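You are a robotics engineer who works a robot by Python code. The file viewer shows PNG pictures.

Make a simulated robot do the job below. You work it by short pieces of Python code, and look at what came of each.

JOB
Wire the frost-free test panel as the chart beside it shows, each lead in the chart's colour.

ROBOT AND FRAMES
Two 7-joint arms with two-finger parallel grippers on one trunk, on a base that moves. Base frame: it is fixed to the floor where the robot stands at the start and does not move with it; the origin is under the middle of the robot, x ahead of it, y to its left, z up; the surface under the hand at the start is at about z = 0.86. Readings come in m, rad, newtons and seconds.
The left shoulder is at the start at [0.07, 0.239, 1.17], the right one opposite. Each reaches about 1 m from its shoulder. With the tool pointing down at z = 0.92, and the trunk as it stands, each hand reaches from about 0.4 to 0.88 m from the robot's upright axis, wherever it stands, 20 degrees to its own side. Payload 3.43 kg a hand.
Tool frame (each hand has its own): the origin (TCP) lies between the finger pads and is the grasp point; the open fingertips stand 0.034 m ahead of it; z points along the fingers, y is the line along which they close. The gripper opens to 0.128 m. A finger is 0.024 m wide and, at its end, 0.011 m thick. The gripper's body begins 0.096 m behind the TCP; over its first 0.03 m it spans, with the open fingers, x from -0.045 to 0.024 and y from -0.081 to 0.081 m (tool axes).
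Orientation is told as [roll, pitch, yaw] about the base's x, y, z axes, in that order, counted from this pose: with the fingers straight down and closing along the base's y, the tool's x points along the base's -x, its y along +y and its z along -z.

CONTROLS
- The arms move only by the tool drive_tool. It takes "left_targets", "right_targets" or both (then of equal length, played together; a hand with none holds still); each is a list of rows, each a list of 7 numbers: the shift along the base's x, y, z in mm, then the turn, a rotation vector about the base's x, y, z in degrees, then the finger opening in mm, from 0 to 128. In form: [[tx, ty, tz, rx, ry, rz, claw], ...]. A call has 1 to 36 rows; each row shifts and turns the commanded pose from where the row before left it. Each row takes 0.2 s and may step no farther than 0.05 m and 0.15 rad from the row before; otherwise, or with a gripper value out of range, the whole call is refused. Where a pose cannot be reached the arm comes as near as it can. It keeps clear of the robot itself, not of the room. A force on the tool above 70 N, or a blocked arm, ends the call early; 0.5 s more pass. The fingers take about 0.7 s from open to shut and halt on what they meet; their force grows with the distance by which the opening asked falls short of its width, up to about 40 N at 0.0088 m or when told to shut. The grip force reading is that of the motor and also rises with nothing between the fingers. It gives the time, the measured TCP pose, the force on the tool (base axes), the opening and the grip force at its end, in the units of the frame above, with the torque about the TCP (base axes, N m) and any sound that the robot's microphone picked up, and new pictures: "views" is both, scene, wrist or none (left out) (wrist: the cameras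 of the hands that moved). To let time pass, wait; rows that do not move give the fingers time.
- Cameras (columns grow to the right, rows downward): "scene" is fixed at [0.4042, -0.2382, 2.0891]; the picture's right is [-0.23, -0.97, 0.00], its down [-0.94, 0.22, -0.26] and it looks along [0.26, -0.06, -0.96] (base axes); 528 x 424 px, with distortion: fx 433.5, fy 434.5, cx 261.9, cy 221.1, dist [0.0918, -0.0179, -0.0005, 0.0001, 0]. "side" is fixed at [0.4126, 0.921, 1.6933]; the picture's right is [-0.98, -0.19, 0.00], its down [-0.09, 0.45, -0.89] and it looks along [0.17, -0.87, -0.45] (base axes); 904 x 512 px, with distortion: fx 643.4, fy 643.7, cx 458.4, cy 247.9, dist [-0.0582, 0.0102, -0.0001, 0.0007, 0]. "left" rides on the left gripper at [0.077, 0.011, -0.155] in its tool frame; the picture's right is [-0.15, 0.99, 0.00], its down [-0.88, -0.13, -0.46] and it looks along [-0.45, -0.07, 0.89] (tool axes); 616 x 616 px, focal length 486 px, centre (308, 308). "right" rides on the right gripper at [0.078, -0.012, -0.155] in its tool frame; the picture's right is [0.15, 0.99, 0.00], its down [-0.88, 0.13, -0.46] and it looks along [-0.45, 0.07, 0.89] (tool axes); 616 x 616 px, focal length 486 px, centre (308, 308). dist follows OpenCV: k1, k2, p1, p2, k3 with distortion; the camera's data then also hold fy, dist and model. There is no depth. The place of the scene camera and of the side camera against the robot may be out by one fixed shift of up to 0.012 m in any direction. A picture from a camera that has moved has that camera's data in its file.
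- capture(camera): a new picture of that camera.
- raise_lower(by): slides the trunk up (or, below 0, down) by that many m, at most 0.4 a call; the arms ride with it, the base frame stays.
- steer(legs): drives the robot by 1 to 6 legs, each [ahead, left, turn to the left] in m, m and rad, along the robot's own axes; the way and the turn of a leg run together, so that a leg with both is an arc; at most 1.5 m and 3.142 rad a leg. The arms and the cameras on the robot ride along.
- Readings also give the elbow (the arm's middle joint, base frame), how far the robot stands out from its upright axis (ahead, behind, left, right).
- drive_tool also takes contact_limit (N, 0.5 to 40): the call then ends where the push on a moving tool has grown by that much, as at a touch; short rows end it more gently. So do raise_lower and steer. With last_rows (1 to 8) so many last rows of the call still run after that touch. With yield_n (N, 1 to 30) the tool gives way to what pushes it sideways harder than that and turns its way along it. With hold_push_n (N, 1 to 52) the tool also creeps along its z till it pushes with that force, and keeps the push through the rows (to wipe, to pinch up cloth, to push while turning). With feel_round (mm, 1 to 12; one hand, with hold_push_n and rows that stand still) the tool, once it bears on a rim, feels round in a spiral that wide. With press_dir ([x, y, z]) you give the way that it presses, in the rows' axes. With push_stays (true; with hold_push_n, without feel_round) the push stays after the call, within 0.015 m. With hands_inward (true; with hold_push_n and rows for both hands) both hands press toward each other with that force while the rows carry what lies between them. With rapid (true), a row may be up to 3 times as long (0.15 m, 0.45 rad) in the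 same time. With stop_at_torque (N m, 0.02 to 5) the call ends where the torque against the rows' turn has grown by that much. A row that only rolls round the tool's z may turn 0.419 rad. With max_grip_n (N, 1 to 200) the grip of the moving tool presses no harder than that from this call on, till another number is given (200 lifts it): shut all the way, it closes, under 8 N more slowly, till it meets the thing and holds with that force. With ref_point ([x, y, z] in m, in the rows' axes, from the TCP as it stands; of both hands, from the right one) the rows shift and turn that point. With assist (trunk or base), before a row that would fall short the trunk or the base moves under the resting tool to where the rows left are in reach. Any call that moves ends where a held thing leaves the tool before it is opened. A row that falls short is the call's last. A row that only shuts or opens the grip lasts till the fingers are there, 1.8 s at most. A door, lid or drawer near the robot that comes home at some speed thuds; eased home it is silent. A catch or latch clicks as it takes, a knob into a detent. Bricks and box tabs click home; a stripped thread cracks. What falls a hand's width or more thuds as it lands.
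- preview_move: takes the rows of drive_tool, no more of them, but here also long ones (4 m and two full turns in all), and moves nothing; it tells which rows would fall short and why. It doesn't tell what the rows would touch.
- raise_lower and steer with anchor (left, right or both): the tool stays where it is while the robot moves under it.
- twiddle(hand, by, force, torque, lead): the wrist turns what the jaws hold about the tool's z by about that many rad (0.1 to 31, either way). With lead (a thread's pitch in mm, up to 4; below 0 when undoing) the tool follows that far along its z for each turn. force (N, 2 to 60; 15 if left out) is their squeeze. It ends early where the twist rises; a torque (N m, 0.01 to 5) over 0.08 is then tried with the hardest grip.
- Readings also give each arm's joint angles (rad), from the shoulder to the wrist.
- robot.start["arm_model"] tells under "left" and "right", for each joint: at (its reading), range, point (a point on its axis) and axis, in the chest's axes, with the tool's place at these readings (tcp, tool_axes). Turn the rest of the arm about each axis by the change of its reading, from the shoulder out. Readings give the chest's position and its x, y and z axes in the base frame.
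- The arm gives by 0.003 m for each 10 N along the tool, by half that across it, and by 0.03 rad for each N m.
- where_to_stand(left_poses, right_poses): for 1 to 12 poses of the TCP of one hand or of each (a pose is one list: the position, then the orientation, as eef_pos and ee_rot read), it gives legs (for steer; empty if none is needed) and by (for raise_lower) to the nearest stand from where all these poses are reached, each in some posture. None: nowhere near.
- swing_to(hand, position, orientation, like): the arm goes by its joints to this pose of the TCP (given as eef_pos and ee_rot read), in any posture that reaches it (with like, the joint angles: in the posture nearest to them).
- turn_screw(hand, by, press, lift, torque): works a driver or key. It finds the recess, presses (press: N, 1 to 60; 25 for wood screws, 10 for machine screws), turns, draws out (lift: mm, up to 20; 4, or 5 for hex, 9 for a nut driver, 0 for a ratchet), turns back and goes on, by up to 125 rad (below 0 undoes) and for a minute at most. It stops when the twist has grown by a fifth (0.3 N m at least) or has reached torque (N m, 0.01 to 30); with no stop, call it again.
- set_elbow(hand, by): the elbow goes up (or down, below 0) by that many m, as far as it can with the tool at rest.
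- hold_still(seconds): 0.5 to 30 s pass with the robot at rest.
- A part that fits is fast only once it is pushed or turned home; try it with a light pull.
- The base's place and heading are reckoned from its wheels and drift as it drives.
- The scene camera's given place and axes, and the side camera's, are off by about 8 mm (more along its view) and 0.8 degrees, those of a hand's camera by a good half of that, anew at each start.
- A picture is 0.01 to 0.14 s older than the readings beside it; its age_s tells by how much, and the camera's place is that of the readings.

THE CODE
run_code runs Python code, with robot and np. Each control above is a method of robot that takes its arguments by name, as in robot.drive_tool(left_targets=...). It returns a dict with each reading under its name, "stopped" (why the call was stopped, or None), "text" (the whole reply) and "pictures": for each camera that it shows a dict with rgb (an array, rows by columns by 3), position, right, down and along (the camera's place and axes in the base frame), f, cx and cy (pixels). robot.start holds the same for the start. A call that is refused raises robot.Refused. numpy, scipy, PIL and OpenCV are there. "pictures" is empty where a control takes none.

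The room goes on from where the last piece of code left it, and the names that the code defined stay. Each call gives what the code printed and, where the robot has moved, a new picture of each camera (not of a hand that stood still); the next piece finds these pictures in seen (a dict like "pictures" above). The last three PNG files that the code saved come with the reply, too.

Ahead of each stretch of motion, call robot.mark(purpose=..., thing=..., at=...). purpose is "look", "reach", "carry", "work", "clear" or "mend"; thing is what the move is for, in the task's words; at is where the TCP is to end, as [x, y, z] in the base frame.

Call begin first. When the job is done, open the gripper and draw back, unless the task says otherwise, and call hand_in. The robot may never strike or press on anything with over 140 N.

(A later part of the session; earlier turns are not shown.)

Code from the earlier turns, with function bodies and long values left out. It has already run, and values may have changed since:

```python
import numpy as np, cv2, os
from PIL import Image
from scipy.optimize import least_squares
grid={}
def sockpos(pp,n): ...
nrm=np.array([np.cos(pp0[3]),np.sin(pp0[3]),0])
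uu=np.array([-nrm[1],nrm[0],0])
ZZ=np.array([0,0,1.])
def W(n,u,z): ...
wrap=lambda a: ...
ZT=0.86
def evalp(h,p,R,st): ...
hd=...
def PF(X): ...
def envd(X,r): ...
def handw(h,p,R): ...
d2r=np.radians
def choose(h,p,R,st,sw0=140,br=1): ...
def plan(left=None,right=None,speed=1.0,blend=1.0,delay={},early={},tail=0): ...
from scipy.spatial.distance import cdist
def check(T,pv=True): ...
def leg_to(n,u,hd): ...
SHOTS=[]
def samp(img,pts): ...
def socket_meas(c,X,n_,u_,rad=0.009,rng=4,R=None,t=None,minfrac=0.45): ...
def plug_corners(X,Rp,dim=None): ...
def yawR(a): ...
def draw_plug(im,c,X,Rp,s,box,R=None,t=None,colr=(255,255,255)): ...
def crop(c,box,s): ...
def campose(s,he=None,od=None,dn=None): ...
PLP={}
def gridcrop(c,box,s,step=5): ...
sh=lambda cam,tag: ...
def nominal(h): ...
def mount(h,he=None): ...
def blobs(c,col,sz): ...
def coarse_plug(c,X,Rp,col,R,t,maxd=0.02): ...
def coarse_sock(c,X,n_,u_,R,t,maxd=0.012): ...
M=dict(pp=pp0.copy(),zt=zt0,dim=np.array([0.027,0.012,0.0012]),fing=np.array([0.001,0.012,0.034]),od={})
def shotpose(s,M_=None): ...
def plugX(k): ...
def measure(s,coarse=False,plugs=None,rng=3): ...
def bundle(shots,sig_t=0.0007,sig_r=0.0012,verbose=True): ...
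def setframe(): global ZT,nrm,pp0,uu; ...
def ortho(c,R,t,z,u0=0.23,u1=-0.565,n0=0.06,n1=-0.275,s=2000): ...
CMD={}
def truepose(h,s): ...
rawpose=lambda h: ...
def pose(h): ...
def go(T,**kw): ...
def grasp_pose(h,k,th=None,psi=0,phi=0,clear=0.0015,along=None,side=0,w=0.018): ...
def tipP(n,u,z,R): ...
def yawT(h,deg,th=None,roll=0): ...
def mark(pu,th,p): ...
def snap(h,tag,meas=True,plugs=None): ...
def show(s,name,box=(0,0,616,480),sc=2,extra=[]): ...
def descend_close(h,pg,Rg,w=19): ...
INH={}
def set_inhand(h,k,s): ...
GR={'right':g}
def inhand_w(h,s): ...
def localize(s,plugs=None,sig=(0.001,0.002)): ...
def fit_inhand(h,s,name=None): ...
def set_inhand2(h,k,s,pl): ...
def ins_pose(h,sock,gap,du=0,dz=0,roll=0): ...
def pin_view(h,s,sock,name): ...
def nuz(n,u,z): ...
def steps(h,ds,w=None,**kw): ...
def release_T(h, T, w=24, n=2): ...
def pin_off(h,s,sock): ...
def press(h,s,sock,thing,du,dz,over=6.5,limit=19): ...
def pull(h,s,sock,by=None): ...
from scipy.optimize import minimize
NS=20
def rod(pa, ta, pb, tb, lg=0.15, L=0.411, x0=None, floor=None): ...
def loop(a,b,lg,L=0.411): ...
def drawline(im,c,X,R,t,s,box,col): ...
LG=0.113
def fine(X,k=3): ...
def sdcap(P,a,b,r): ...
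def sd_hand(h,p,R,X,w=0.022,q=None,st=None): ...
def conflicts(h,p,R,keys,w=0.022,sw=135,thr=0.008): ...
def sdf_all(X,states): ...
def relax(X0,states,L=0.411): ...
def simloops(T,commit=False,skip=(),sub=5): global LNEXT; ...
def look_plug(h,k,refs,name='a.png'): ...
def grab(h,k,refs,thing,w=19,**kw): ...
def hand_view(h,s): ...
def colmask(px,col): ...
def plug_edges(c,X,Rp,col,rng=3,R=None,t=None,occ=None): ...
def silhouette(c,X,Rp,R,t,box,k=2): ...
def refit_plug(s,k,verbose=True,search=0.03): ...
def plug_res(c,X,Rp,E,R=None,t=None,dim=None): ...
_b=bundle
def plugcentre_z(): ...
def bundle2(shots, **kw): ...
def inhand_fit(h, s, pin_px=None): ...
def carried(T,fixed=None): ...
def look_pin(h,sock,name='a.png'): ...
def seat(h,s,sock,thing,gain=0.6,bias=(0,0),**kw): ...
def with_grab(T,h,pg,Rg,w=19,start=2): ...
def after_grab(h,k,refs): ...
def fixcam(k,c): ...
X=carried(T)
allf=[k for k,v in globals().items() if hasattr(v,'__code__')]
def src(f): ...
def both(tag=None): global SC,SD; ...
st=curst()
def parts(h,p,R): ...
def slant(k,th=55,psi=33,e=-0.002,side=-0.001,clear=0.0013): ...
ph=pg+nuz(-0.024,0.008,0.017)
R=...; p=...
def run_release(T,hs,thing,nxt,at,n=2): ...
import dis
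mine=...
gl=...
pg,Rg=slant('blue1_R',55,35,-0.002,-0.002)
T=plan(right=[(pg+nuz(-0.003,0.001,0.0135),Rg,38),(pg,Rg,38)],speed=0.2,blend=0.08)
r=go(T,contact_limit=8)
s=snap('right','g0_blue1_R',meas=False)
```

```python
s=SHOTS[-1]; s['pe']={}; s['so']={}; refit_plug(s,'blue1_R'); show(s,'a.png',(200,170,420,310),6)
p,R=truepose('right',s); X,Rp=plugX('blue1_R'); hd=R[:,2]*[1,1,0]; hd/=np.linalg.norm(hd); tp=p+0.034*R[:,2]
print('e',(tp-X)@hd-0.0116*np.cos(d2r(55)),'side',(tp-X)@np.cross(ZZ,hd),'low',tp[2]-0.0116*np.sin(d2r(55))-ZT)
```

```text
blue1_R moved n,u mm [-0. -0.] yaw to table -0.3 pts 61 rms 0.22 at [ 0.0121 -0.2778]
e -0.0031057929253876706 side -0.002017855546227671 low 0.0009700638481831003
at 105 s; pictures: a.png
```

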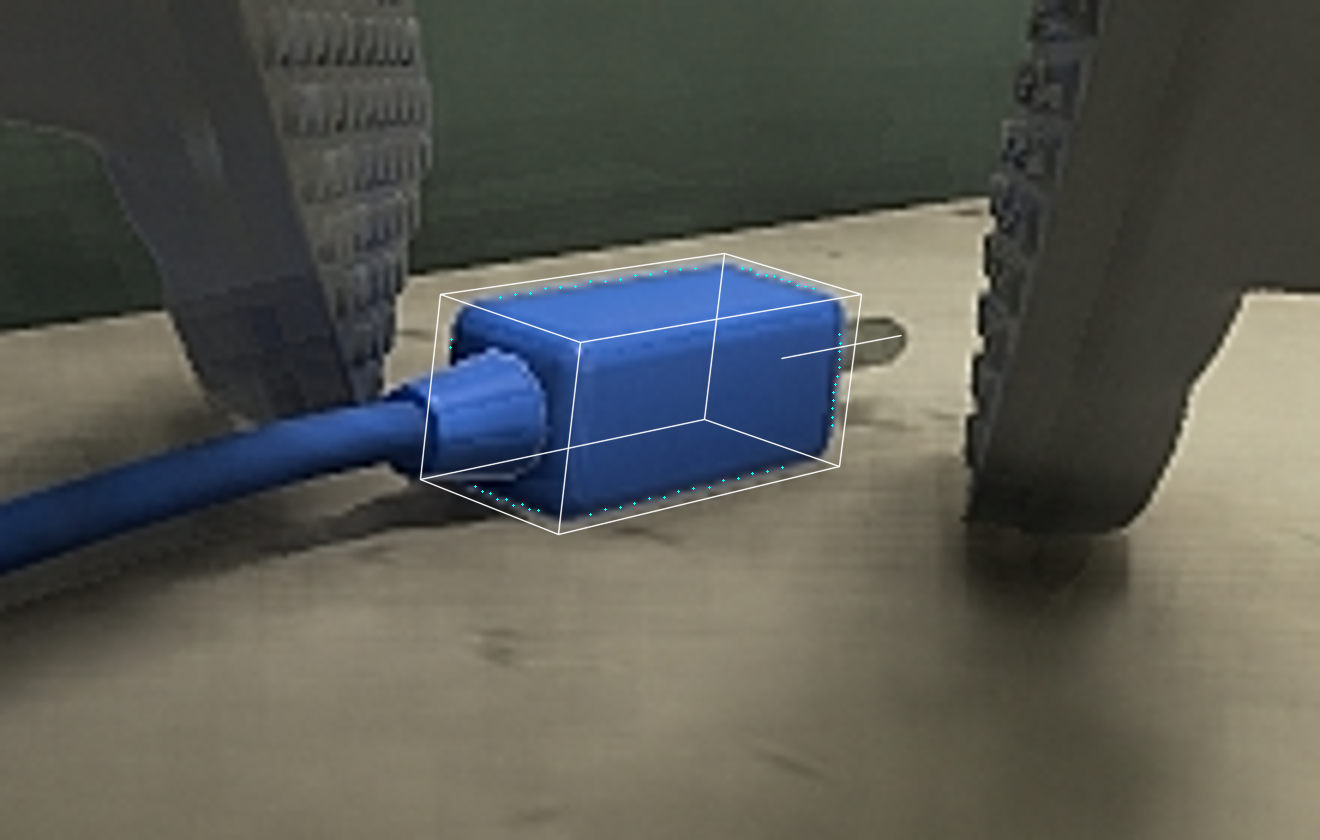

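```python
r=steps('right',[(0,0,0,30),(0,0,0,24),(0,0,0,19),(0,0,0,14.5),(0,0,0,14.5)])
s=snap('right','g1_blue1_R',meas=False); s['pe']={}; s['so']={}; s['dn']=np.zeros(6)
show(s,'a.png',(200,170,420,310),6)
```

```text
right err mm(n,u,z) [-0.   0.2 -0.2] deg [-0.16  0.07  0.07]
  > right joints allow a turn about the tool's z of: [4.363, -2.269]
right tip [ 0.0121 -0.2834  0.8698] F(n,u,z) [-0.2 -0.6  0.4] w 0.0144 g 0.2 q [ 1.67  0.2  -2.13  1.55 -2.35  1.5  -0.97] el [-0.32  -0.315  1.194]
t 105.8 chest z 1.1665
at 106 s; pictures: scene, right, side, a.png
```

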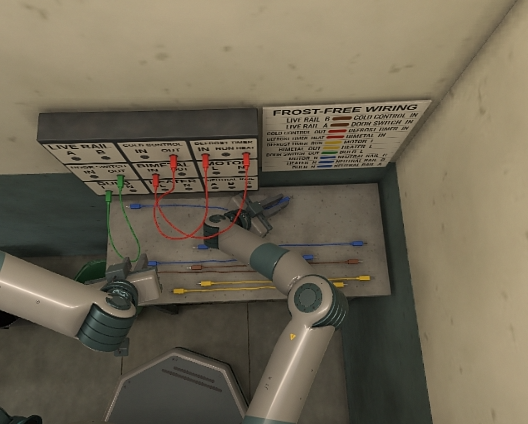

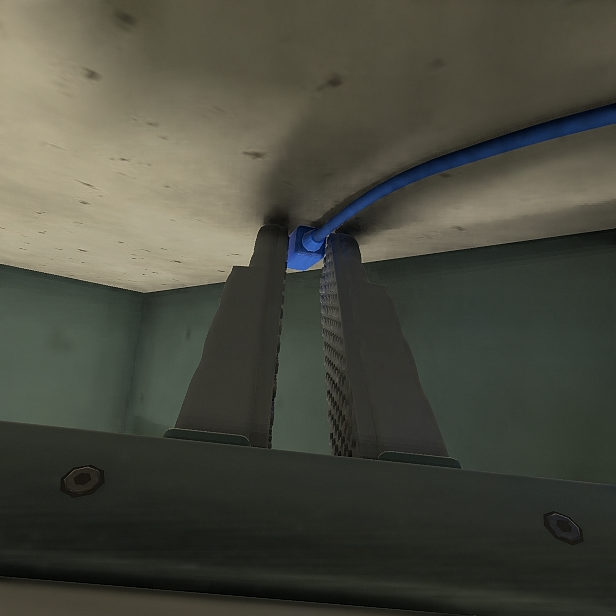

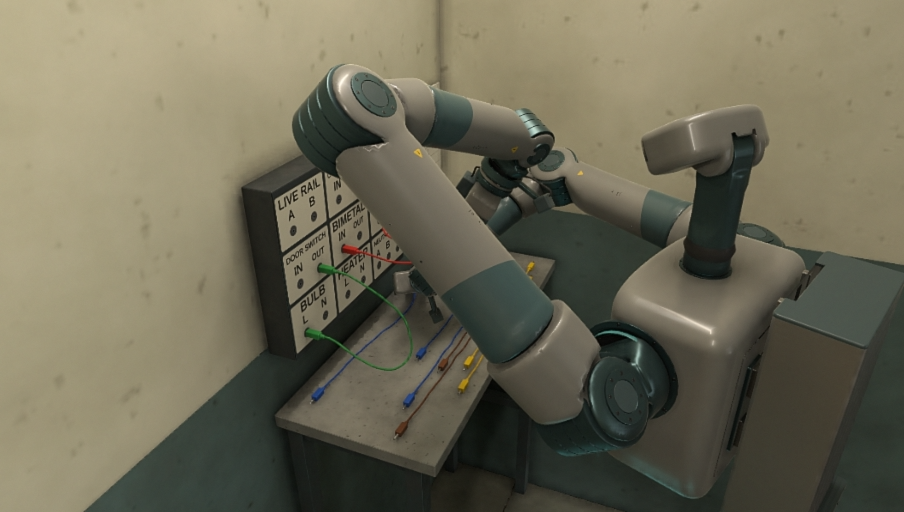

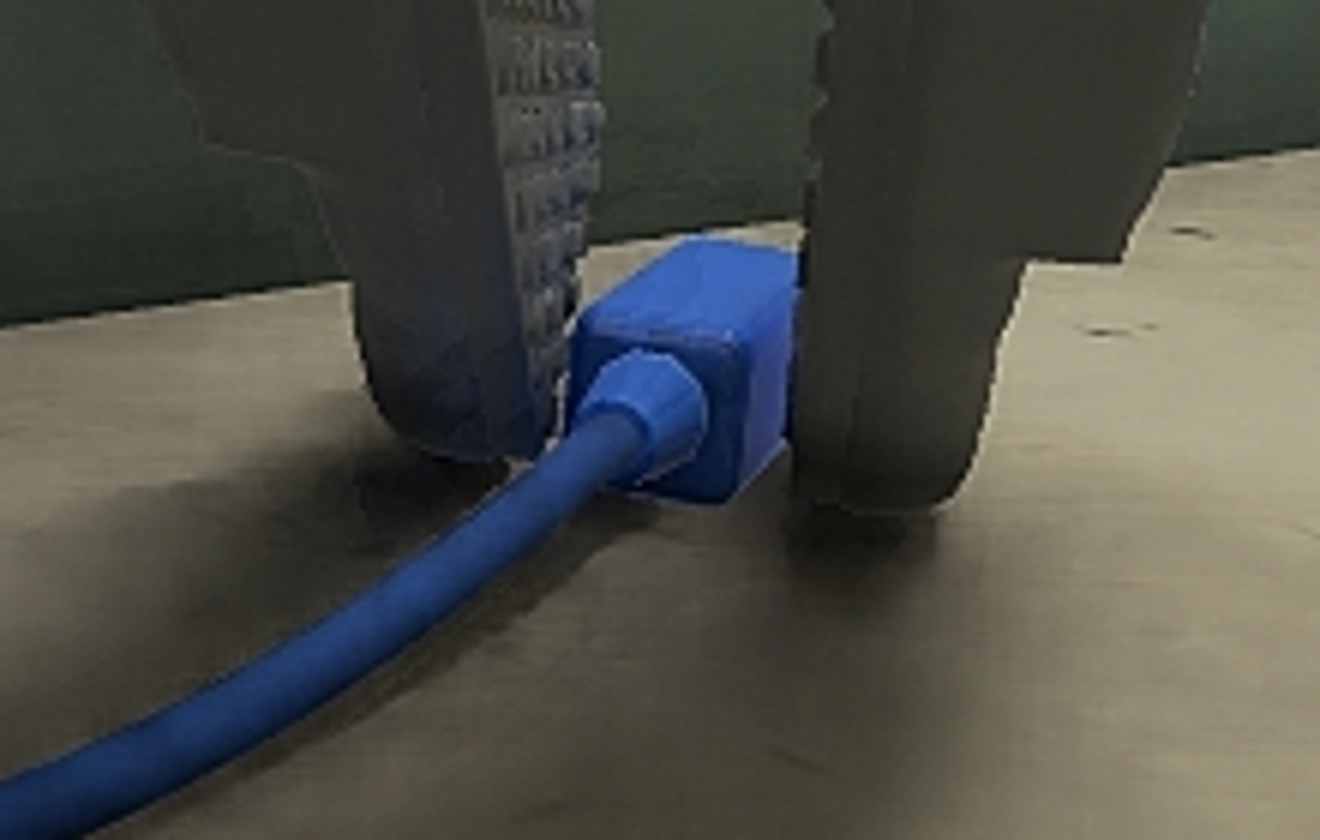

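```python
old=PLP['blue1_R'].copy()
p,R=truepose('right',s); hd=R[:,2]*[1,1,0]; hd/=np.linalg.norm(hd); tp=p+0.034*R[:,2]; yd=np.cross(ZZ,hd)
Rc,tc=shotpose(s); c=s['c']
ims=[]
for al in (-0.003,0.0,0.003):
    X=np.r_[(tp+al*hd+0.0003*yd)[:2],ZT+0.006]; Rp=yawR(np.arctan2(hd[1],hd[0])-d2r(7))
    box=np.array([270,210,350,285]); im=crop(c,box,6).copy(); draw_plug(im,c,X,Rp,6,box,Rc,tc); ims.append(im[::-1,::-1])
Image.fromarray(np.hstack(ims)).save('a.png')
PLP['blue1_R']=np.r_[(tp+0.0003*yd)[:2],np.arctan2(hd[1],hd[0])-d2r(7)]
X=plugX('blue1_R')[0]
for rg in(3,2,2):
    E=plug_edges(c,*plugX('blue1_R'),'blu',rg,Rc,tc)
    o=least_squares(lambda v:plug_res(c,np.r_[v[:2],X[2]],yawR(v[2]),E,Rc,tc),PLP['blue1_R'],loss='cauchy',f_scale=0.6,x_scale=[.001,.001,.05]); PLP['blue1_R']=o.x
X,Rp=plugX('blue1_R'); s['pe']={'blue1_R':E}
print('centre rel tip: along',(X-tp)@hd,'side',(X-tp)@yd,'yaw',np.degrees(wrap(o.x[2]-np.arctan2(hd[1],hd[0]))),len(E))
show(s,'b.png',(260,200,360,290),10)
```

```text
centre rel tip: along 0.003339349512576173 side -0.00037006504507444894 yaw -2.8591692563298805 57
at 106 s; pictures: a.png, b.png
```

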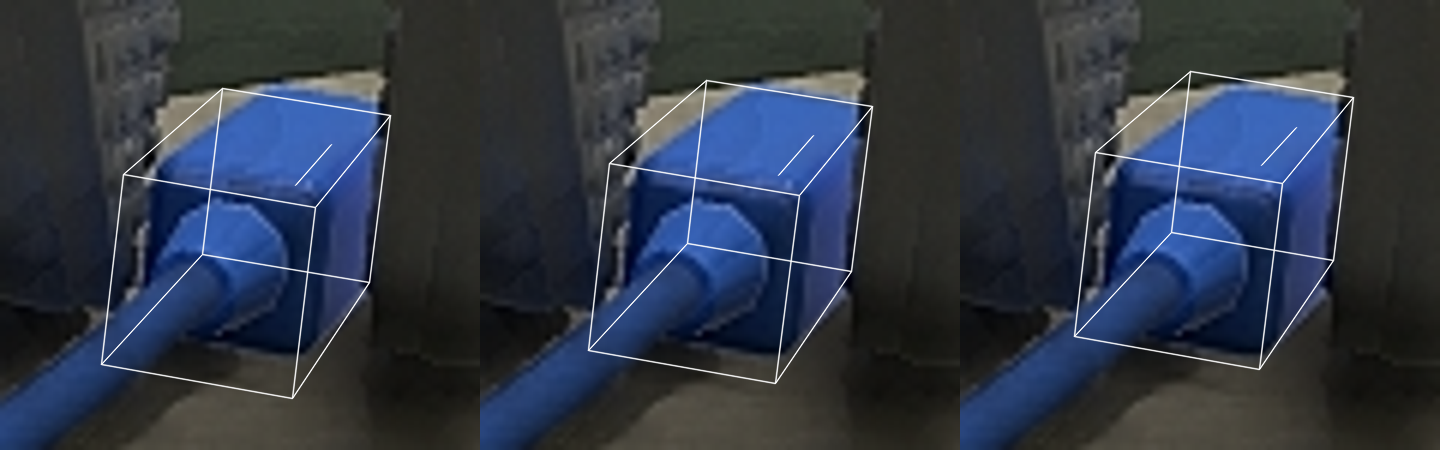

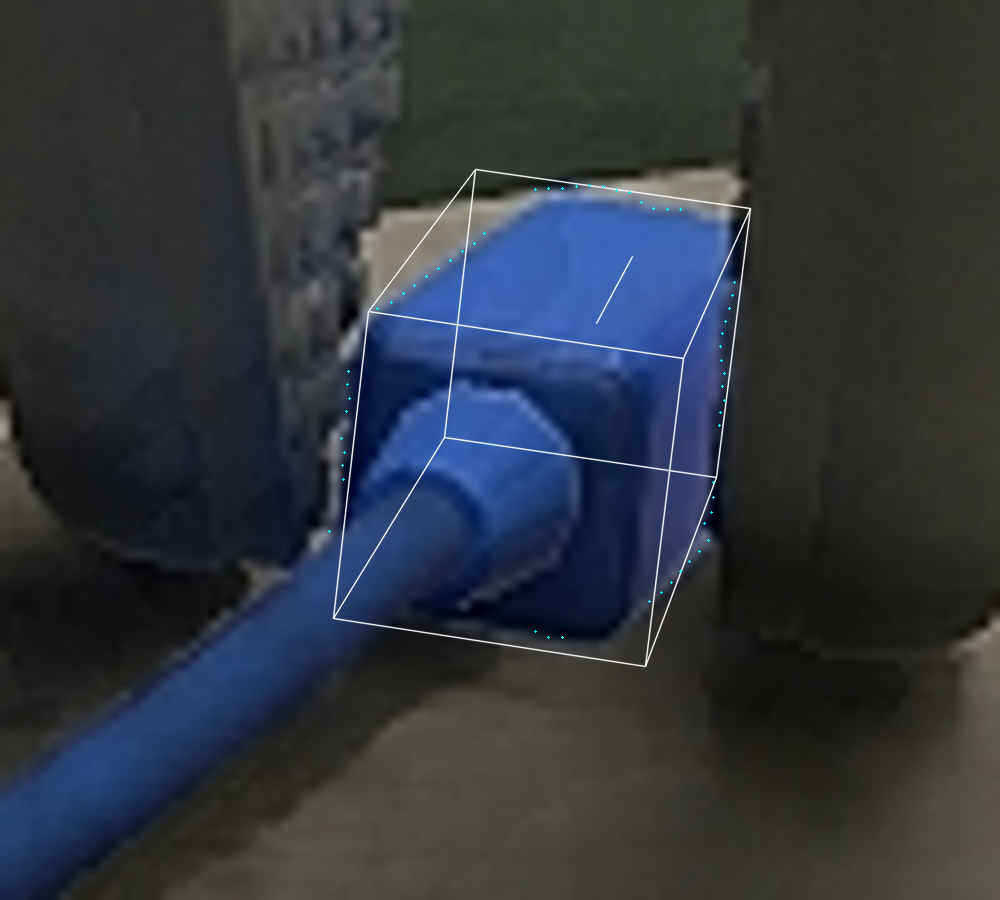

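```python
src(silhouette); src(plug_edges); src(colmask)
box=np.array([275,215,340,280]); 
sub=c['rgb'][box[1]:box[3],box[0]:box[2]].astype(float)
mk=cv2.resize(colmask(sub,'blu'),None,fx=2,fy=2)*2-1
yy,xx=np.mgrid[:mk.shape[0],:mk.shape[1]]/2; xx=xx+box[0]; yy=yy+box[1]
valid=(xx>289.5)&~((xx>312)&(yy<241))
def sil(v): return silhouette(c,np.r_[(tp+v[0]/1000*hd+v[1]/1000*yd)[:2],ZT+0.006+v[3]/1000],yawR(np.arctan2(hd[1],hd[0])+d2r(v[2])),Rc,tc,box)
for dz in (-0.7,0,0.7):
    best=None
    for y0 in (-8,-14):
        v0=np.array([2,0,y0]); o=minimize(lambda v:-(sil(np.r_[v,dz])*mk*valid).sum(),v0,method='Nelder-Mead',options=dict(initial_simplex=np.vstack([v0,v0+np.eye(3)*2]),xatol=0.03,fatol=0.2))
        if best is None or o.fun<best.fun: best=o
    print(dz,np.round(best.x,2),best.fun)
    if dz==0: vb=best.x
X=np.r_[(tp+vb[0]/1000*hd+vb[1]/1000*yd)[:2],ZT+0.006]; PLP['blue1_R']=np.r_[X[:2],np.arctan2(hd[1],hd[0])+d2r(vb[2])]; s['pe']={'blue1_R':[]}
show(s,'b.png',(260,200,360,290),10); print('low',tp[2]-0.0116*np.sin(d2r(55))-ZT)
```

```text
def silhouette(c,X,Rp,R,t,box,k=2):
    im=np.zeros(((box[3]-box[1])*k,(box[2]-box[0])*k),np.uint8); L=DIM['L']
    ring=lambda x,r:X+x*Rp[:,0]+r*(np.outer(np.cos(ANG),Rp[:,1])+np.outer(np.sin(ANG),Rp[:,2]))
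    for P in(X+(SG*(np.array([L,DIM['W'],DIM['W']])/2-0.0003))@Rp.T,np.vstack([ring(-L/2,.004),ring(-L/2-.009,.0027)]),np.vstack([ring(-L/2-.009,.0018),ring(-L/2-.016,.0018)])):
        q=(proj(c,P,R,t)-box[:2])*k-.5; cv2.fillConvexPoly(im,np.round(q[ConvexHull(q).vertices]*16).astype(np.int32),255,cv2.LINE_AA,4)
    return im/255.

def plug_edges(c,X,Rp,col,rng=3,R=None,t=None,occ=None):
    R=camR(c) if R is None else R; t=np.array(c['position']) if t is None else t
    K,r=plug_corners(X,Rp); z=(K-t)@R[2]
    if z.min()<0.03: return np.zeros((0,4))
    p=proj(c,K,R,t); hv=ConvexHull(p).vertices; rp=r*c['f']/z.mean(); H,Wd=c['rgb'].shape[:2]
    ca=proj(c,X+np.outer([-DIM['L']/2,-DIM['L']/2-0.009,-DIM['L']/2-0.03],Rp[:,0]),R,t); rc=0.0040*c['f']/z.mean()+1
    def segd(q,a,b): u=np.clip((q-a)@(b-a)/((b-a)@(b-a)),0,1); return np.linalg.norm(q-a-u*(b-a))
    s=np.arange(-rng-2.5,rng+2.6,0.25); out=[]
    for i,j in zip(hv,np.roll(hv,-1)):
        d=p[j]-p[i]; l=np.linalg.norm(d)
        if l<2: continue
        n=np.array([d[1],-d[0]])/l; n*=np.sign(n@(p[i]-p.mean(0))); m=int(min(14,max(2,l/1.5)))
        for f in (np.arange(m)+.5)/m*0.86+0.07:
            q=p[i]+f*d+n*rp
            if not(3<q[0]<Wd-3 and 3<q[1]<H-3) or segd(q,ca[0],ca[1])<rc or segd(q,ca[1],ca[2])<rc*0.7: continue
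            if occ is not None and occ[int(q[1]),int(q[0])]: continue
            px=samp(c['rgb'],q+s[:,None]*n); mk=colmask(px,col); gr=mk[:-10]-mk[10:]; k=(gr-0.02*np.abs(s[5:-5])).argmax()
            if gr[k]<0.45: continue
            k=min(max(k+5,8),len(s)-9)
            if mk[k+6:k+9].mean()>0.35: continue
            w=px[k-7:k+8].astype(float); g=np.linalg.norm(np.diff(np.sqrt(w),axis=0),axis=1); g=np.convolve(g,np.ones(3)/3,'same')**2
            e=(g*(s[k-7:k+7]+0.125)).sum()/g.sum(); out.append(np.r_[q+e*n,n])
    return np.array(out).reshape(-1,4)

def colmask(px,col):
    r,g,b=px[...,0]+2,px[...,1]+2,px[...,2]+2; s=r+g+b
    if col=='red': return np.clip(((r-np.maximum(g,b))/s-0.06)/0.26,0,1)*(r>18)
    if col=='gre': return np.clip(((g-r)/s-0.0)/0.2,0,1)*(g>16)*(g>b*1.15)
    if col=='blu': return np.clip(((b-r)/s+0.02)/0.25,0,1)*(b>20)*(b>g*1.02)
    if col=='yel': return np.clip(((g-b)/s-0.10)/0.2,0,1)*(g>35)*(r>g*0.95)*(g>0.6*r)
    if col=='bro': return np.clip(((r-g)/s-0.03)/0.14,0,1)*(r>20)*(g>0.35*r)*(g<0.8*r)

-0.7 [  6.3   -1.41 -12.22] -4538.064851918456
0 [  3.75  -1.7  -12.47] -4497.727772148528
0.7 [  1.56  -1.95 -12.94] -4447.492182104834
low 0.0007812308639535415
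at 106 s; pictures: b.png
```

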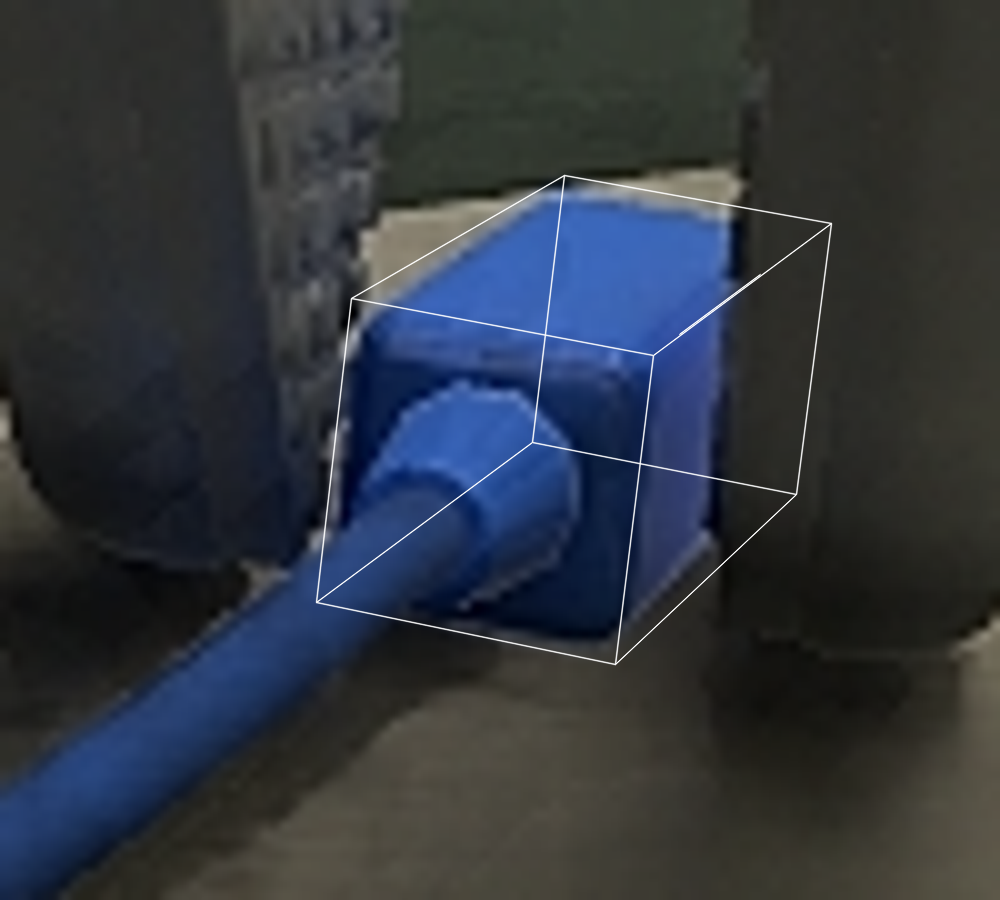

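```python
d=np.array([nrm,uu,ZZ])@hd*3.5
r=steps('right',[(d[0],d[1],0,14.5),(0,0,0,14.5),(0,0,0,0)])
g=snap('right','g_blue1_R',meas=False); g['pe']={}; g['so']={}; g['dn']=np.zeros(6)
p,R=truepose('right',g); tp=p+0.034*R[:,2]; Rc,tc=shotpose(g); c=g['c']; hd=R[:,2]*[1,1,0]; hd/=np.linalg.norm(hd); yd=np.cross(ZZ,hd)
sub=c['rgb'][box[1]:box[3],box[0]:box[2]].astype(float); mk=cv2.resize(colmask(sub,'blu'),None,fx=2,fy=2)*2-1
valid=(xx>294)&~((xx>310)&(yy<241))
low=tp[2]-0.0116*np.sin(d2r(55))-ZT; print('low',low)
for dz in (-1,-0.5,0,0.5,1):
    v0=np.array([1.,0]); o=minimize(lambda v:-(sil(np.r_[v,0,dz])*mk*valid).sum(),v0,method='Nelder-Mead',options=dict(initial_simplex=np.vstack([v0,v0+np.eye(2)*1]),xatol=0.03,fatol=0.2)); print(dz,np.round(o.x,2),o.fun)
    if dz==0: vb=o.x
PLP['blue1_R']=np.r_[(tp+vb[0]/1000*hd+vb[1]/1000*yd)[:2],np.arctan2(hd[1],hd[0])]; g['pe']={'blue1_R':[]}
show(g,'b.png',(260,200,360,290),10)
```

```text
right err mm(n,u,z) [-0.6 -0.7 -1.2] deg [-0.07  0.15  0.31]
  > right joints allow a turn about the tool's z of: [4.363, -2.269]
right tip [ 0.0141 -0.2863  0.8698] F(n,u,z) [-0.5  0.2  0.8] w 0.0106 g 40.2 q [ 1.67  0.21 -2.13  1.54 -2.35  1.49 -0.98] el [-0.321 -0.315  1.196]
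t 107.1 chest z 1.1665
low 0.0009447213729757431
-1 [9.15 0.66] -4088.944582586434
-0.5 [7.08 0.47] -4115.115203045321
0 [5.32 0.31] -4139.252815121228
0.5 [3.44 0.2 ] -4151.6502331948295
1 [1.59 0.07] -4158.489025178966
at 107 s; pictures: scene, right, side, b.png
```

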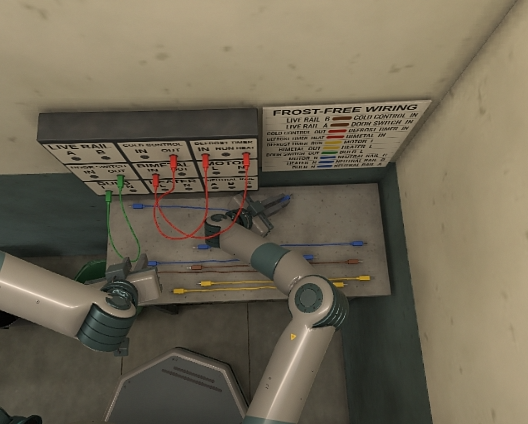

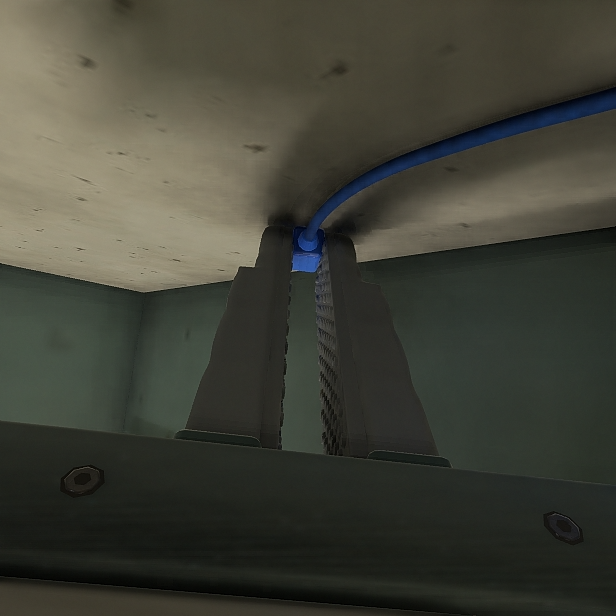

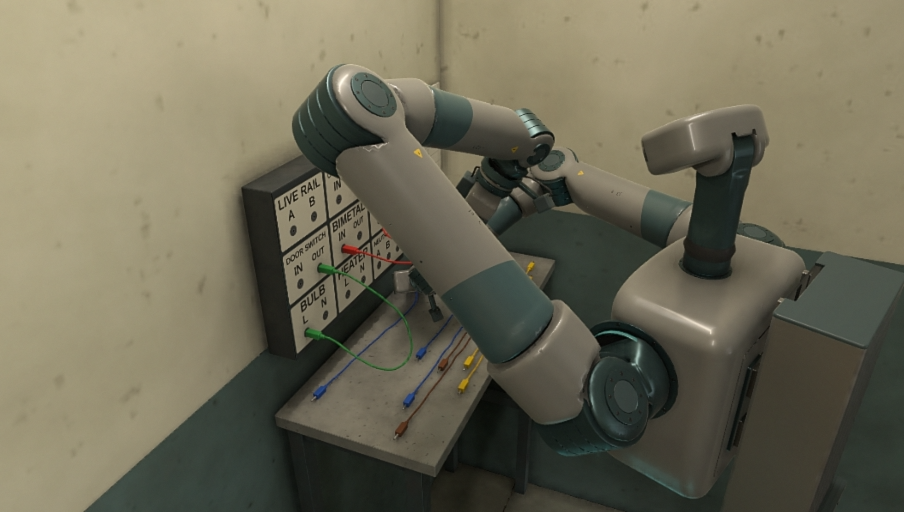

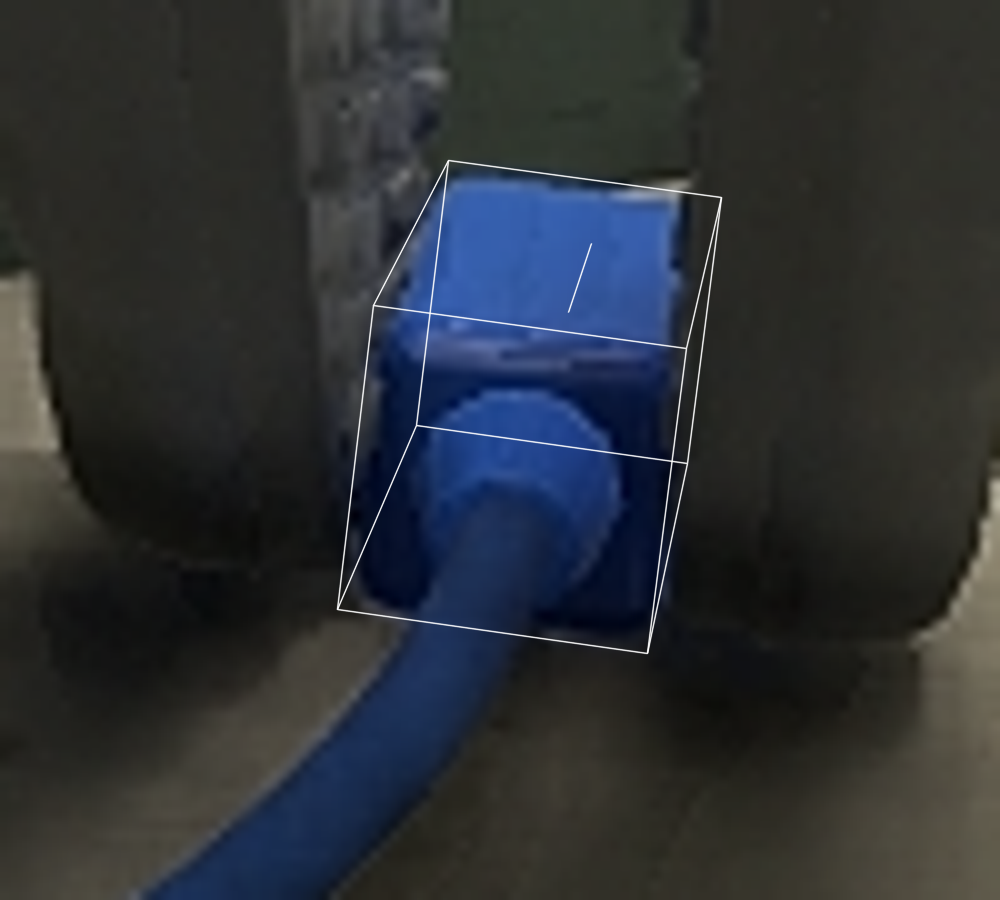

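```python
X=np.r_[(tp+0.003*hd)[:2],ZT+0.0066]; Xt=R.T@(X-p); ax=R.T@hd; Xt[1]=0; ax[1]=0; ax/=np.linalg.norm(ax); y_=np.array([0,1.,0])
INH['right']=dict(k='blue1_R',X=Xt,R=np.array([ax,y_,np.cross(ax,y_)]).T,pl=PLP.pop('blue1_R')); CMD['right']=truepose('right',g); GR['right']=g
for s_ in SHOTS: s_.get('pe',{}).pop('blue1_R',None)
inhand_fit('right',g); print(INH['right']['X'],NS)
def drag(ends,X0,mu=0.7,pw=1.0,L=0.411,sub=3):
    # ends: list of (rear point, direction into cable); the free plug is the last segment
    ds=L/NS; ln=np.r_[np.ones(NS),0.028/ds]; g_=(ds/LG)**3; wt=np.r_[np.ones(NS-1),0.5+pw*NS/2,pw*NS/2]*g_; fl=np.r_[np.ones(NS-1)*(ZT+0.002),ZT+.006,ZT+.006]; X=X0.copy(); out=[]
    E2=[]
    for a,b in zip(ends,ends[1:]):
        for f in np.arange(1,sub+1)/sub: t=a[1]*(1-f)+b[1]*f; E2.append((a[0]*(1-f)+b[0]*f,t/np.linalg.norm(t),f==1))
    N_=wt.copy()
    for pa,ta,keep_ in E2:
        Xo=X[1:]/ds
        def E(v):
            Y=v.reshape(-1,3); d=np.diff(np.vstack([pa/ds,Y]),axis=0)/ln[:,None]; b=np.diff(np.vstack([ta,d]),axis=0); wb=np.ones(len(b)); wb[[0,-1]]=2
            l=np.linalg.norm(d,axis=1); pen=np.minimum(Y[:,2]-fl/ds,0); dx=(Y-Xo)[:,:2]; s=np.sqrt((dx*dx).sum(1)+0.01**2)
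            e=.5*(wb*(b*b).sum(1)).sum()+30*((l-1)**2).sum()+(wt*Y[:,2]).sum()+2.5*(pen**2).sum()+mu*(N_*s).sum()
            gb=wb[:,None]*b; gd=(gb-np.vstack([gb[1:],np.zeros(3)])+60*((l-1)/l)[:,None]*d)/ln[:,None]; gx=gd-np.vstack([gd[1:],np.zeros(3)]); gx[:,2]+=wt+5*pen; gx[:,:2]+=mu*(N_/s)[:,None]*dx
            return e,gx.ravel()
        o=minimize(E,Xo.ravel(),jac=True,method='L-BFGS-B',options=dict(maxiter=1500,ftol=1e-13,gtol=1e-6)); Y=o.x.reshape(-1,3); X=np.vstack([pa,Y*ds]); N_=-5*np.minimum(Y[:,2]-fl/ds,0)
        if keep_: out.append(X)
    return out
def rear(h,p,R): I=INH[h]; ax=R@I['R'][:,0]; return p+R@I['X']-0.014*ax,-ax
a0=rear('right',*pose('right')); 
X0=np.array([W(0.011,0.148-0.411+0.411*t,ZT+0.003) for t in np.linspace(0,1,NS+1)]+[W(0.011,0.176,ZT+0.006)])
X0=drag([(X0[0],uu),a0],X0,sub=8)[-1]; print(np.round(PF(X0)[-2:],3))
for tgt,yw in (((-0.27,-0.33,0.95),-75),((-0.33,-0.27,0.95),-70),((-0.36,-0.22,0.95),-65)):
    Ra=yawT('right',-57,55); Rb=yawT('right',yw,55)
    T=plan(right=[(tipP(-0.06,-0.275,0.882,Ra),Ra,0),(tipP(-0.15,-0.28,0.91,Ra),Ra,0),(tipP(*tgt,Rb),Rb,0)],speed=0.7)
    check(T,False); D=drag([rear('right',p_,R_) for p_,R_,w_ in T['right']],X0); P=PF(D[-1]); d=P[-1]-P[-2]
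    print(tgt,'L plug',np.round((P[-1]+P[-2])/2,3),'yaw to wall',np.degrees(np.arctan2(d[0],d[1])),'\n',np.round(P[::4],3).tolist())
```

```text
right front edge off 0.03 px -> along 0.00 up 0.01 mm
[0.0014 0.     0.0387] 20
[[0.011 0.131 0.865]
 [0.011 0.159 0.865]]
right rows 12 {'h_panel': 11, 'h_wall': 27, 'h_table': 19} jointmargin 0.16 (j6) qend [ 2.    0.38 -2.3   2.31 -1.96  1.81 -0.31]
arm-arm min 110 mm at row 6; tips apart max 0.495
(-0.27, -0.33, 0.95) L plug [-0.059  0.021  0.865] yaw to wall 39.78591802253068 
 [[-0.273, -0.319, 0.946], [-0.261, -0.243, 0.923], [-0.221, -0.179, 0.892], [-0.172, -0.116, 0.87], [-0.12, -0.053, 0.863], [-0.068, 0.011, 0.865]]
right rows 14 {'h_panel': 11, 'h_wall': 27, 'h_table': 19} jointmargin 0.00 (j4) qend [ 2.02  0.2  -2.31  2.51 -1.85  1.81 -0.01]
arm-arm min 109 mm at row 7; tips apart max 0.495
(-0.33, -0.27, 0.95) L plug [-0.067  0.031  0.865] yaw to wall 52.44052096480331 
 [[-0.334, -0.26, 0.946], [-0.319, -0.185, 0.922], [-0.269, -0.129, 0.89], [-0.208, -0.078, 0.869], [-0.143, -0.028, 0.862], [-0.078, 0.022, 0.865]]
right rows 15 {'h_panel': 11, 'h_wall': 27, 'h_table': 19} jointmargin 0.00 (j4) qend [ 2.02  0.02 -2.25  2.51 -1.75  1.81  0.18]
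arm-arm min 89 mm at row 15; tips apart max 0.495
(-0.36, -0.22, 0.95) L plug [-0.07   0.041  0.865] yaw to wall 61.03029155651649 
 [[-0.365, -0.21, 0.946], [-0.35, -0.137, 0.92], [-0.293, -0.088, 0.888], [-0.226, -0.046, 0.868], [-0.154, -0.005, 0.862], [-0.082, 0.034, 0.865]]
at 107 s; pictures: none, as the robot has not moved
```

```python
sp=lambda k:PF(sockpos(M['pp'],k)[None])[0]
PLP_bak=PLP['blue1_L'].copy()
PLP['blue1_L']=np.r_[W(-0.062,0.02,0)[:2],M['pp'][3]+d2r(90-43)]
for th in (32,40,48):
    for psi in (0,15):
        p,R=grasp_pose('left','blue1_L',d2r(th),psi); print('pick',th,psi,{k:int(v*1000) for k,v in envd(*handw('left',p,R)).items() if v<0.05},np.round(evalp('left',p,R,st)[0],2),conflicts('left',p,R,['j','e','g']))
for th in (32,40,48):
    for roll in (-20,0,10,20,30,45):
        R=yawT('left',0,th,roll); p=tipP(-0.014,0.11,1.027,R); print('B_N',th,roll,np.round(evalp('left',p,R,st)[0],2),conflicts('left',p,R,['j','e','g'],thr=0.015))
PLP['blue1_L']=PLP_bak
for roll in (-30,-15,0,15,30,45,60,75):
    R=yawT('right',0,55,roll); p=tipP(-0.016,-0.097,1.026,R); print('NR_A',roll,np.round(evalp('right',p,R,st),2),conflicts('right',p,R,['j','e','g'],thr=0.015))
```

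```text
pick 32 0 {'table': 30} 0.43 j:arm-34 g:wrist-32
pick 32 15 {'table': 30} 0.46 j:arm-14 g:wrist-13
pick 40 0 {'table': 27} 0.39 j:arm-29 g:arm-13
pick 40 15 {'table': 27} 0.41 j:arm0
pick 48 0 {'table': 23} 0.32 j:arm-17 g:arm0
pick 48 15 {'table': 23} 0.35 
B_N 32 -20 0.3 e:fing10
B_N 32 0 0.41 e:fing-9
B_N 32 10 0.48 e:fing-9 g:body13
B_N 32 20 0.42 e:fing0 g:body-3
B_N 32 30 0.36 j:wrist-5 e:fing14 g:body-16
B_N 32 45 0.27 j:wrist-23 g:body-23
B_N 40 -20 0.21 e:fing11
B_N 40 0 0.32 e:fing-11
B_N 40 10 0.39 e:fing-10
B_N 40 20 0.4 e:fing-4 g:body-2
B_N 40 30 0.36 j:wrist7 e:body8 g:body-11
B_N 40 45 0.26 j:wrist-24 g:body-13
B_N 48 -20 0.14 e:body4
B_N 48 0 0.24 e:fing-6
B_N 48 10 0.3 e:fing-6
B_N 48 20 0.36 e:fing-6 g:body6
B_N 48 30 0.33 e:body0 g:body1
B_N 48 45 0.25 j:wrist3 e:body5 g:box-3
NR_A -30 [0.44 0.22] j:wrist-18 g:body-23
NR_A -15 [0.44 0.19] j:wrist-23 g:body-23
NR_A 0 [0.42 0.16] j:wrist-17 g:body-19
NR_A 15 [0.42 0.13] j:body0 g:body-19
NR_A 30 [0.44 0.11] j:body-5 g:body-19
NR_A 45 [0.42 0.1 ] g:body-3
NR_A 60 [0.37 0.09] 
NR_A 75 [0.45 0.09]
at 107 s; pictures: none, as the robot has not moved
```

```python
def overleads(D,skip='blue1'):
    out={}
    for k in PLP:
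        if k.startswith(skip) or k[-1]!='L': continue
        a=plugX(k)[0]; b=plugX(k[:-1]+'R')[0] if k[:-1]+'R' in PLP else a
        Y=np.vstack([a+(b-a)*t-[0,0,0.004] for t in np.linspace(0.04,0.96,60)]); Z=np.array([a+plugX(k)[1][:,0]*t for t in np.linspace(-.014,.026,9)])
        out[k]=(int(min(cdist(fine(X[:-1],4),Y).min() for X in D)*1000)-4,int(min(cdist(fine(X[:-1],4),Z).min() for X in D)*1000)-8)
    return {k:v for k,v in out.items() if min(v)<25}
for tgt,yw in (((-0.27,-0.33,1.04),-72),((-0.29,-0.33,1.08),-70),((-0.29,-0.30,1.10),-65)):
    Ra=yawT('right',-57,55); Rb=yawT('right',yw,50)
    T=plan(right=[(tipP(-0.06,-0.275,0.882,Ra),Ra,0),(tipP(-0.14,-0.29,0.95,Ra),Ra,0),(tipP(*tgt,Rb),Rb,0)],speed=0.7)
    check(T,False); simloops(T); D=drag([rear('right',p_,R_) for p_,R_,w_ in T['right']],X0); P=PF(D[-1]); d=P[-1]-P[-2]
    print(tgt,'L plug',np.round((P[-1]+P[-2])/2,3),'yaw to wall',np.degrees(np.arctan2(d[0],d[1])),overleads(D),'\n',np.round(P[::4],3).tolist())
```

```text
right rows 13 {'h_panel': 11, 'h_wall': 27, 'h_table': 19} jointmargin 0.17 (j4) qend [ 2.16  0.53 -2.12  2.34 -1.82  1.81 -0.57]
arm-arm min 74 mm at row 11; tips apart max 0.495
 loop g min gap 23 mm, max push 0 mm, end [0. 0. 0.] 
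(-0.27, -0.33, 1.04) L plug [-0.081 -0.009  0.865] yaw to wall 41.334933376395696 {'blue2_L': (8, -5), 'blue3_L': (16, 112), 'brown1_L': (24, 43)} 
 [[-0.273, -0.319, 1.037], [-0.269, -0.246, 1.006], [-0.236, -0.191, 0.954], [-0.193, -0.138, 0.909], [-0.144, -0.08, 0.877], [-0.09, -0.019, 0.865]]
right rows 14 {'h_panel': 11, 'h_wall': 27, 'h_table': 19} jointmargin 0.12 (j4) qend [ 2.27  0.58 -2.09  2.4  -1.75  1.81 -0.63]
arm-arm min 70 mm at row 10; tips apart max 0.495
 loop g min gap 23 mm, max push 0 mm, end [0. 0. 0.] 
(-0.29, -0.33, 1.08) L plug [-0.106 -0.033  0.866] yaw to wall 44.19879584544314 {'blue2_L': (10, -5), 'blue3_L': (15, 111), 'brown1_L': (23, 38)} 
 [[-0.294, -0.319, 1.077], [-0.292, -0.249, 1.041], [-0.261, -0.199, 0.983], [-0.22, -0.152, 0.93], [-0.171, -0.1, 0.889], [-0.116, -0.043, 0.868]]
right rows 15 {'h_panel': 11, 'h_wall': 27, 'h_table': 19} jointmargin 0.08 (j4) qend [ 2.3   0.55 -2.02  2.43 -1.71  1.81 -0.66]
arm-arm min 57 mm at row 13; tips apart max 0.495
 loop g min gap 23 mm, max push 0 mm, end [0. 0. 0.] 
(-0.29, -0.3, 1.1) L plug [-0.108 -0.024  0.867] yaw to wall 47.81170673179797 {'blue2_L': (16, -4), 'blue3_L': (18, 106)} 
 [[-0.295, -0.29, 1.097], [-0.297, -0.221, 1.059], [-0.267, -0.175, 0.998], [-0.226, -0.132, 0.941], [-0.175, -0.085, 0.896], [-0.118, -0.033, 0.87]]
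at 107 s; pictures: none, as the robot has not moved
```

```python
tgt=(-0.235,-0.325,1.04); Ra=yawT('right',-57,55); Rb=yawT('right',-62,52)
RW=[(tipP(-0.06,-0.275,0.882,Ra),Ra,0),(tipP(-0.135,-0.29,0.96,Ra),Ra,0),(tipP(*tgt,Rb),Rb,0)]
T=plan(right=RW,speed=0.7); D=drag([rear('right',p_,R_) for p_,R_,w_ in T['right']],X0); P=PF(D[-1]); d=P[-1]-P[-2]; cL=(P[-1]+P[-2])/2; yL=np.degrees(np.arctan2(d[0],d[1]))
print('L plug',np.round(cL,3),yL,overleads(D),np.round(P[::4],3).tolist())
PLP['blue1_L']=np.r_[W(*cL)[:2],M['pp'][3]+d2r(90-yL)]
for th,psi in ((40,15),(40,22),(45,15),(45,22)):
    pgL,RgL=grasp_pose('left','blue1_L',d2r(th),psi); q,_=choose('left',pgL,RgL,st,135)
    print(th,psi,{k:int(v*1000) for k,v in envd(*handw('left',pgL,RgL)).items() if v<0.05},conflicts('left',pgL,RgL,['j','e','g'],thr=0.02),{k:int(v.min()*1000) for k,v in sd_hand('left',pgL,RgL,fine(D[-1][:-5]),0.024,q).items()})
pgL,RgL=grasp_pose('left','blue1_L',d2r(45),18); phL=pgL+nuz(-0.025,0.0,0.035)
La=yawT('left',25,40)
T=plan(right=RW,left=[(tipP(-0.2,0.06,1.02,La),La,26),(tipP(-0.15,0.03,0.92,RgL),RgL,28),(phL,RgL,28)],speed=0.7,delay={'left':4})
check(T); simloops(T)
```

```text
L plug [-0.068  0.003  0.865] 38.93400597846368 {'blue2_L': (8, -2), 'blue3_L': (23, 113)} [[-0.24, -0.315, 1.037], [-0.245, -0.243, 1.003], [-0.216, -0.186, 0.952], [-0.175, -0.131, 0.907], [-0.128, -0.071, 0.876], [-0.077, -0.007, 0.865]]
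40 15 {'table': 27} j:arm-9 g:arm11 {'fing': 53, 'body': 67, 'box': 109, 'cam': 59, 'wrist': 93, 'arm': 110}
40 22 {'table': 27} j:arm3 {'fing': 51, 'body': 65, 'box': 109, 'cam': 81, 'wrist': 100, 'arm': 121}
45 15 {'table': 25} j:arm0 {'fing': 48, 'body': 57, 'box': 100, 'cam': 56, 'wrist': 79, 'arm': 91}
45 22 {'table': 25} j:arm12 {'fing': 46, 'body': 55, 'box': 102, 'cam': 78, 'wrist': 88, 'arm': 106}
left rows 16 {} jointmargin 0.25 (j4) qend [ 1.99 -0.09 -2.27  1.83 -1.63  1.5  -0.41]
right rows 16 {'h_panel': 11, 'h_wall': 27, 'h_table': 19} jointmargin 0.17 (j4) qend [ 2.1   0.57 -2.07  2.35 -1.99  1.81 -0.73]
arm-arm min -40 mm at row 12; tips apart max 0.495
preview: left hand would fall short: row 12, 13 (row 12: the arm would meet the other arm; short by 0.024 m and 0.035 rad; the last pose is in reach with the trunk moved by 0.05 m; with assist the robot looks for a place from which the rows are in reach)
right hand would fall short: row 13 (row 13: the arm would meet the other arm; short by 0.013 m and 0.017 rad; another posture of the arm reaches the last pose; with assist the robot looks for a place from which the rows are in reach)
 loop j min gap 27 mm, max push 0 mm, end [0. 0. 0.] 
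 loop e min gap 21 mm, max push 0 mm, end [0. 0. 0.] 
 loop g min gap 21 mm, max push 0 mm, end [0. 0. 0.]
at 107 s; pictures: scene, side
```

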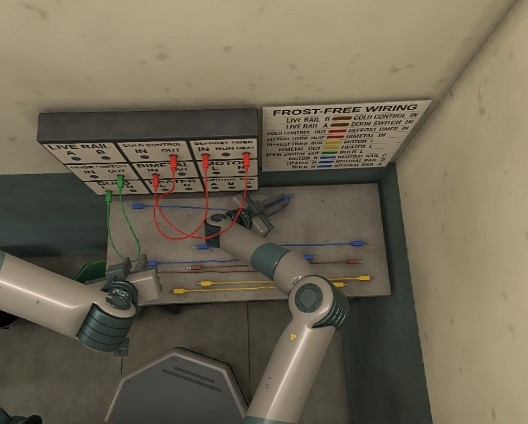

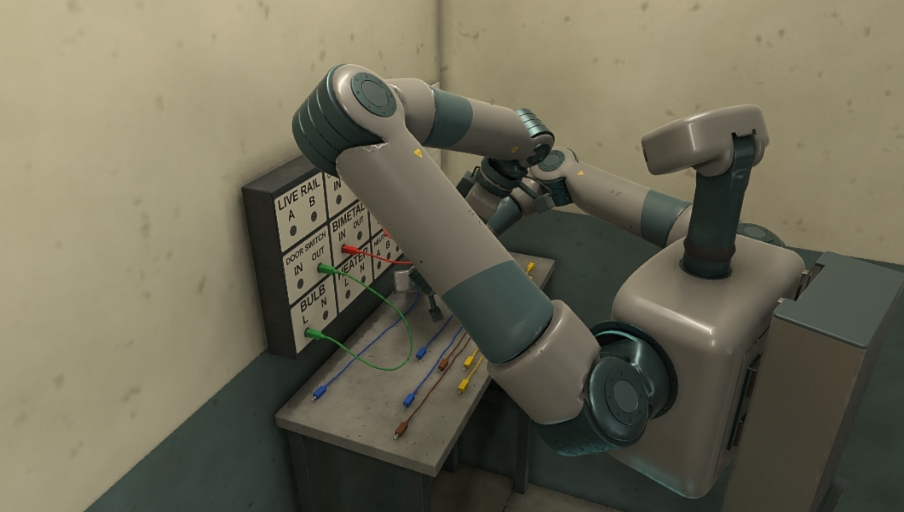

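```python
for tgt,yw,th in (((-0.21,-0.335,1.03),-50,45),((-0.21,-0.335,1.03),-42,42),((-0.20,-0.345,1.03),-50,40),((-0.22,-0.33,1.02),-55,40)):
    Rb=yawT('right',yw,th); Rm_=yawT('right',-55,52)
    RW=[(tipP(-0.06,-0.275,0.882,Ra),Ra,0),(tipP(-0.135,-0.295,0.955,Rm_),Rm_,0),(tipP(*tgt,Rb),Rb,0)]
    T=plan(right=RW,speed=0.7); D=drag([rear('right',p_,R_) for p_,R_,w_ in T['right']],X0); P=PF(D[-1]); d=P[-1]-P[-2]; cL=(P[-1]+P[-2])/2; yL=np.degrees(np.arctan2(d[0],d[1]))
    print('--',tgt,yw,th,'L plug',np.round(cL,3),round(yL),overleads(D))
    PLP['blue1_L']=np.r_[W(*cL)[:2],M['pp'][3]+d2r(90-yL)]
    pgL,RgL=grasp_pose('left','blue1_L',d2r(45),20); phL=pgL+nuz(-0.015,0.0,0.025); La=yawT('left',12,38); Lb=yawT('left',20,45)
    T=plan(right=RW,left=[(tipP(-0.2,0.06,1.02,La),La,26),(tipP(-0.14,0.04,0.915,Lb),Lb,28),(phL,RgL,28)],speed=0.7,delay={'left':6},early={'right':5})
    check(T,False); simloops(T)
```

```text
-- (-0.21, -0.335, 1.03) -50 45 L plug [-0.066  0.001  0.865] 37 {'blue2_L': (7, 0)}
left rows 19 {'h_table': 50} jointmargin 0.17 (j4) qend [ 1.94 -0.06 -2.24  1.79 -1.69  1.54 -0.44]
right rows 19 {'h_panel': 11, 'h_wall': 27, 'h_table': 19, 'a_rwall': 38} jointmargin 0.20 (j4) qend [ 2.07  0.72 -2.02  2.31 -2.06  1.62 -1.06]
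arm-arm min 45 mm at row 19; tips apart max 0.495
 loop j min gap 13 mm, max push 0 mm, end [0. 0. 0.] 
 loop e min gap 17 mm, max push 0 mm, end [0. 0. 0.] 
 loop g min gap 21 mm, max push 0 mm, end [0. 0. 0.] 
-- (-0.21, -0.335, 1.03) -42 42 L plug [-0.072 -0.005  0.865] 38 {'blue2_L': (6, -2), 'blue3_L': (22, 115)}
left rows 19 {'h_table': 50} jointmargin 0.17 (j4) qend [ 1.94 -0.07 -2.24  1.8  -1.69  1.54 -0.43]
right rows 19 {'h_panel': 11, 'h_wall': 27, 'h_table': 19, 'a_rwall': 22} jointmargin 0.19 (j4) qend [ 2.1   0.8  -2.02  2.32 -2.05  1.5  -1.23]
arm-arm min 57 mm at row 19; tips apart max 0.495
 loop j min gap 18 mm, max push 0 mm, end [0. 0. 0.] 
 loop e min gap 17 mm, max push 0 mm, end [0. 0. 0.] 
 loop g min gap 21 mm, max push 0 mm, end [0. 0. 0.] 
-- (-0.2, -0.345, 1.03) -50 40 L plug [-0.067 -0.005  0.865] 35 {'blue2_L': (8, 3)}
left rows 19 {'h_table': 50} jointmargin 0.17 (j4) qend [ 1.93 -0.08 -2.24  1.76 -1.66  1.55 -0.43]
right rows 19 {'h_panel': 11, 'h_wall': 27, 'h_table': 19, 'a_rwall': 31} jointmargin 0.29 (j4) qend [ 2.07  0.76 -1.99  2.22 -1.98  1.56 -1.17]
arm-arm min 57 mm at row 19; tips apart max 0.495
 loop j min gap 10 mm, max push 0 mm, end [0. 0. 0.] 
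 loop e min gap 17 mm, max push 0 mm, end [0. 0. 0.] 
 loop g min gap 21 mm, max push 0 mm, end [0. 0. 0.] 
-- (-0.22, -0.33, 1.02) -55 40 L plug [-0.063  0.007  0.865] 38 {'blue2_L': (8, 0)}
left rows 19 {'h_table': 50} jointmargin 0.17 (j4) qend [ 1.94 -0.04 -2.25  1.82 -1.71  1.53 -0.44]
right rows 19 {'h_panel': 11, 'h_wall': 27, 'h_table': 19, 'a_rwall': 40} jointmargin 0.24 (j4) qend [ 2.05  0.71 -1.98  2.27 -1.95  1.64 -1.02]
arm-arm min 53 mm at row 19; tips apart max 0.495
 loop j min gap 14 mm, max push 0 mm, end [0. 0. 0.] 
 loop e min gap 17 mm, max push 0 mm, end [0. 0. 0.] 
 loop g min gap 21 mm, max push 0 mm, end [0. 0. 0.]
at 107 s; pictures: none, as the robot has not moved
```

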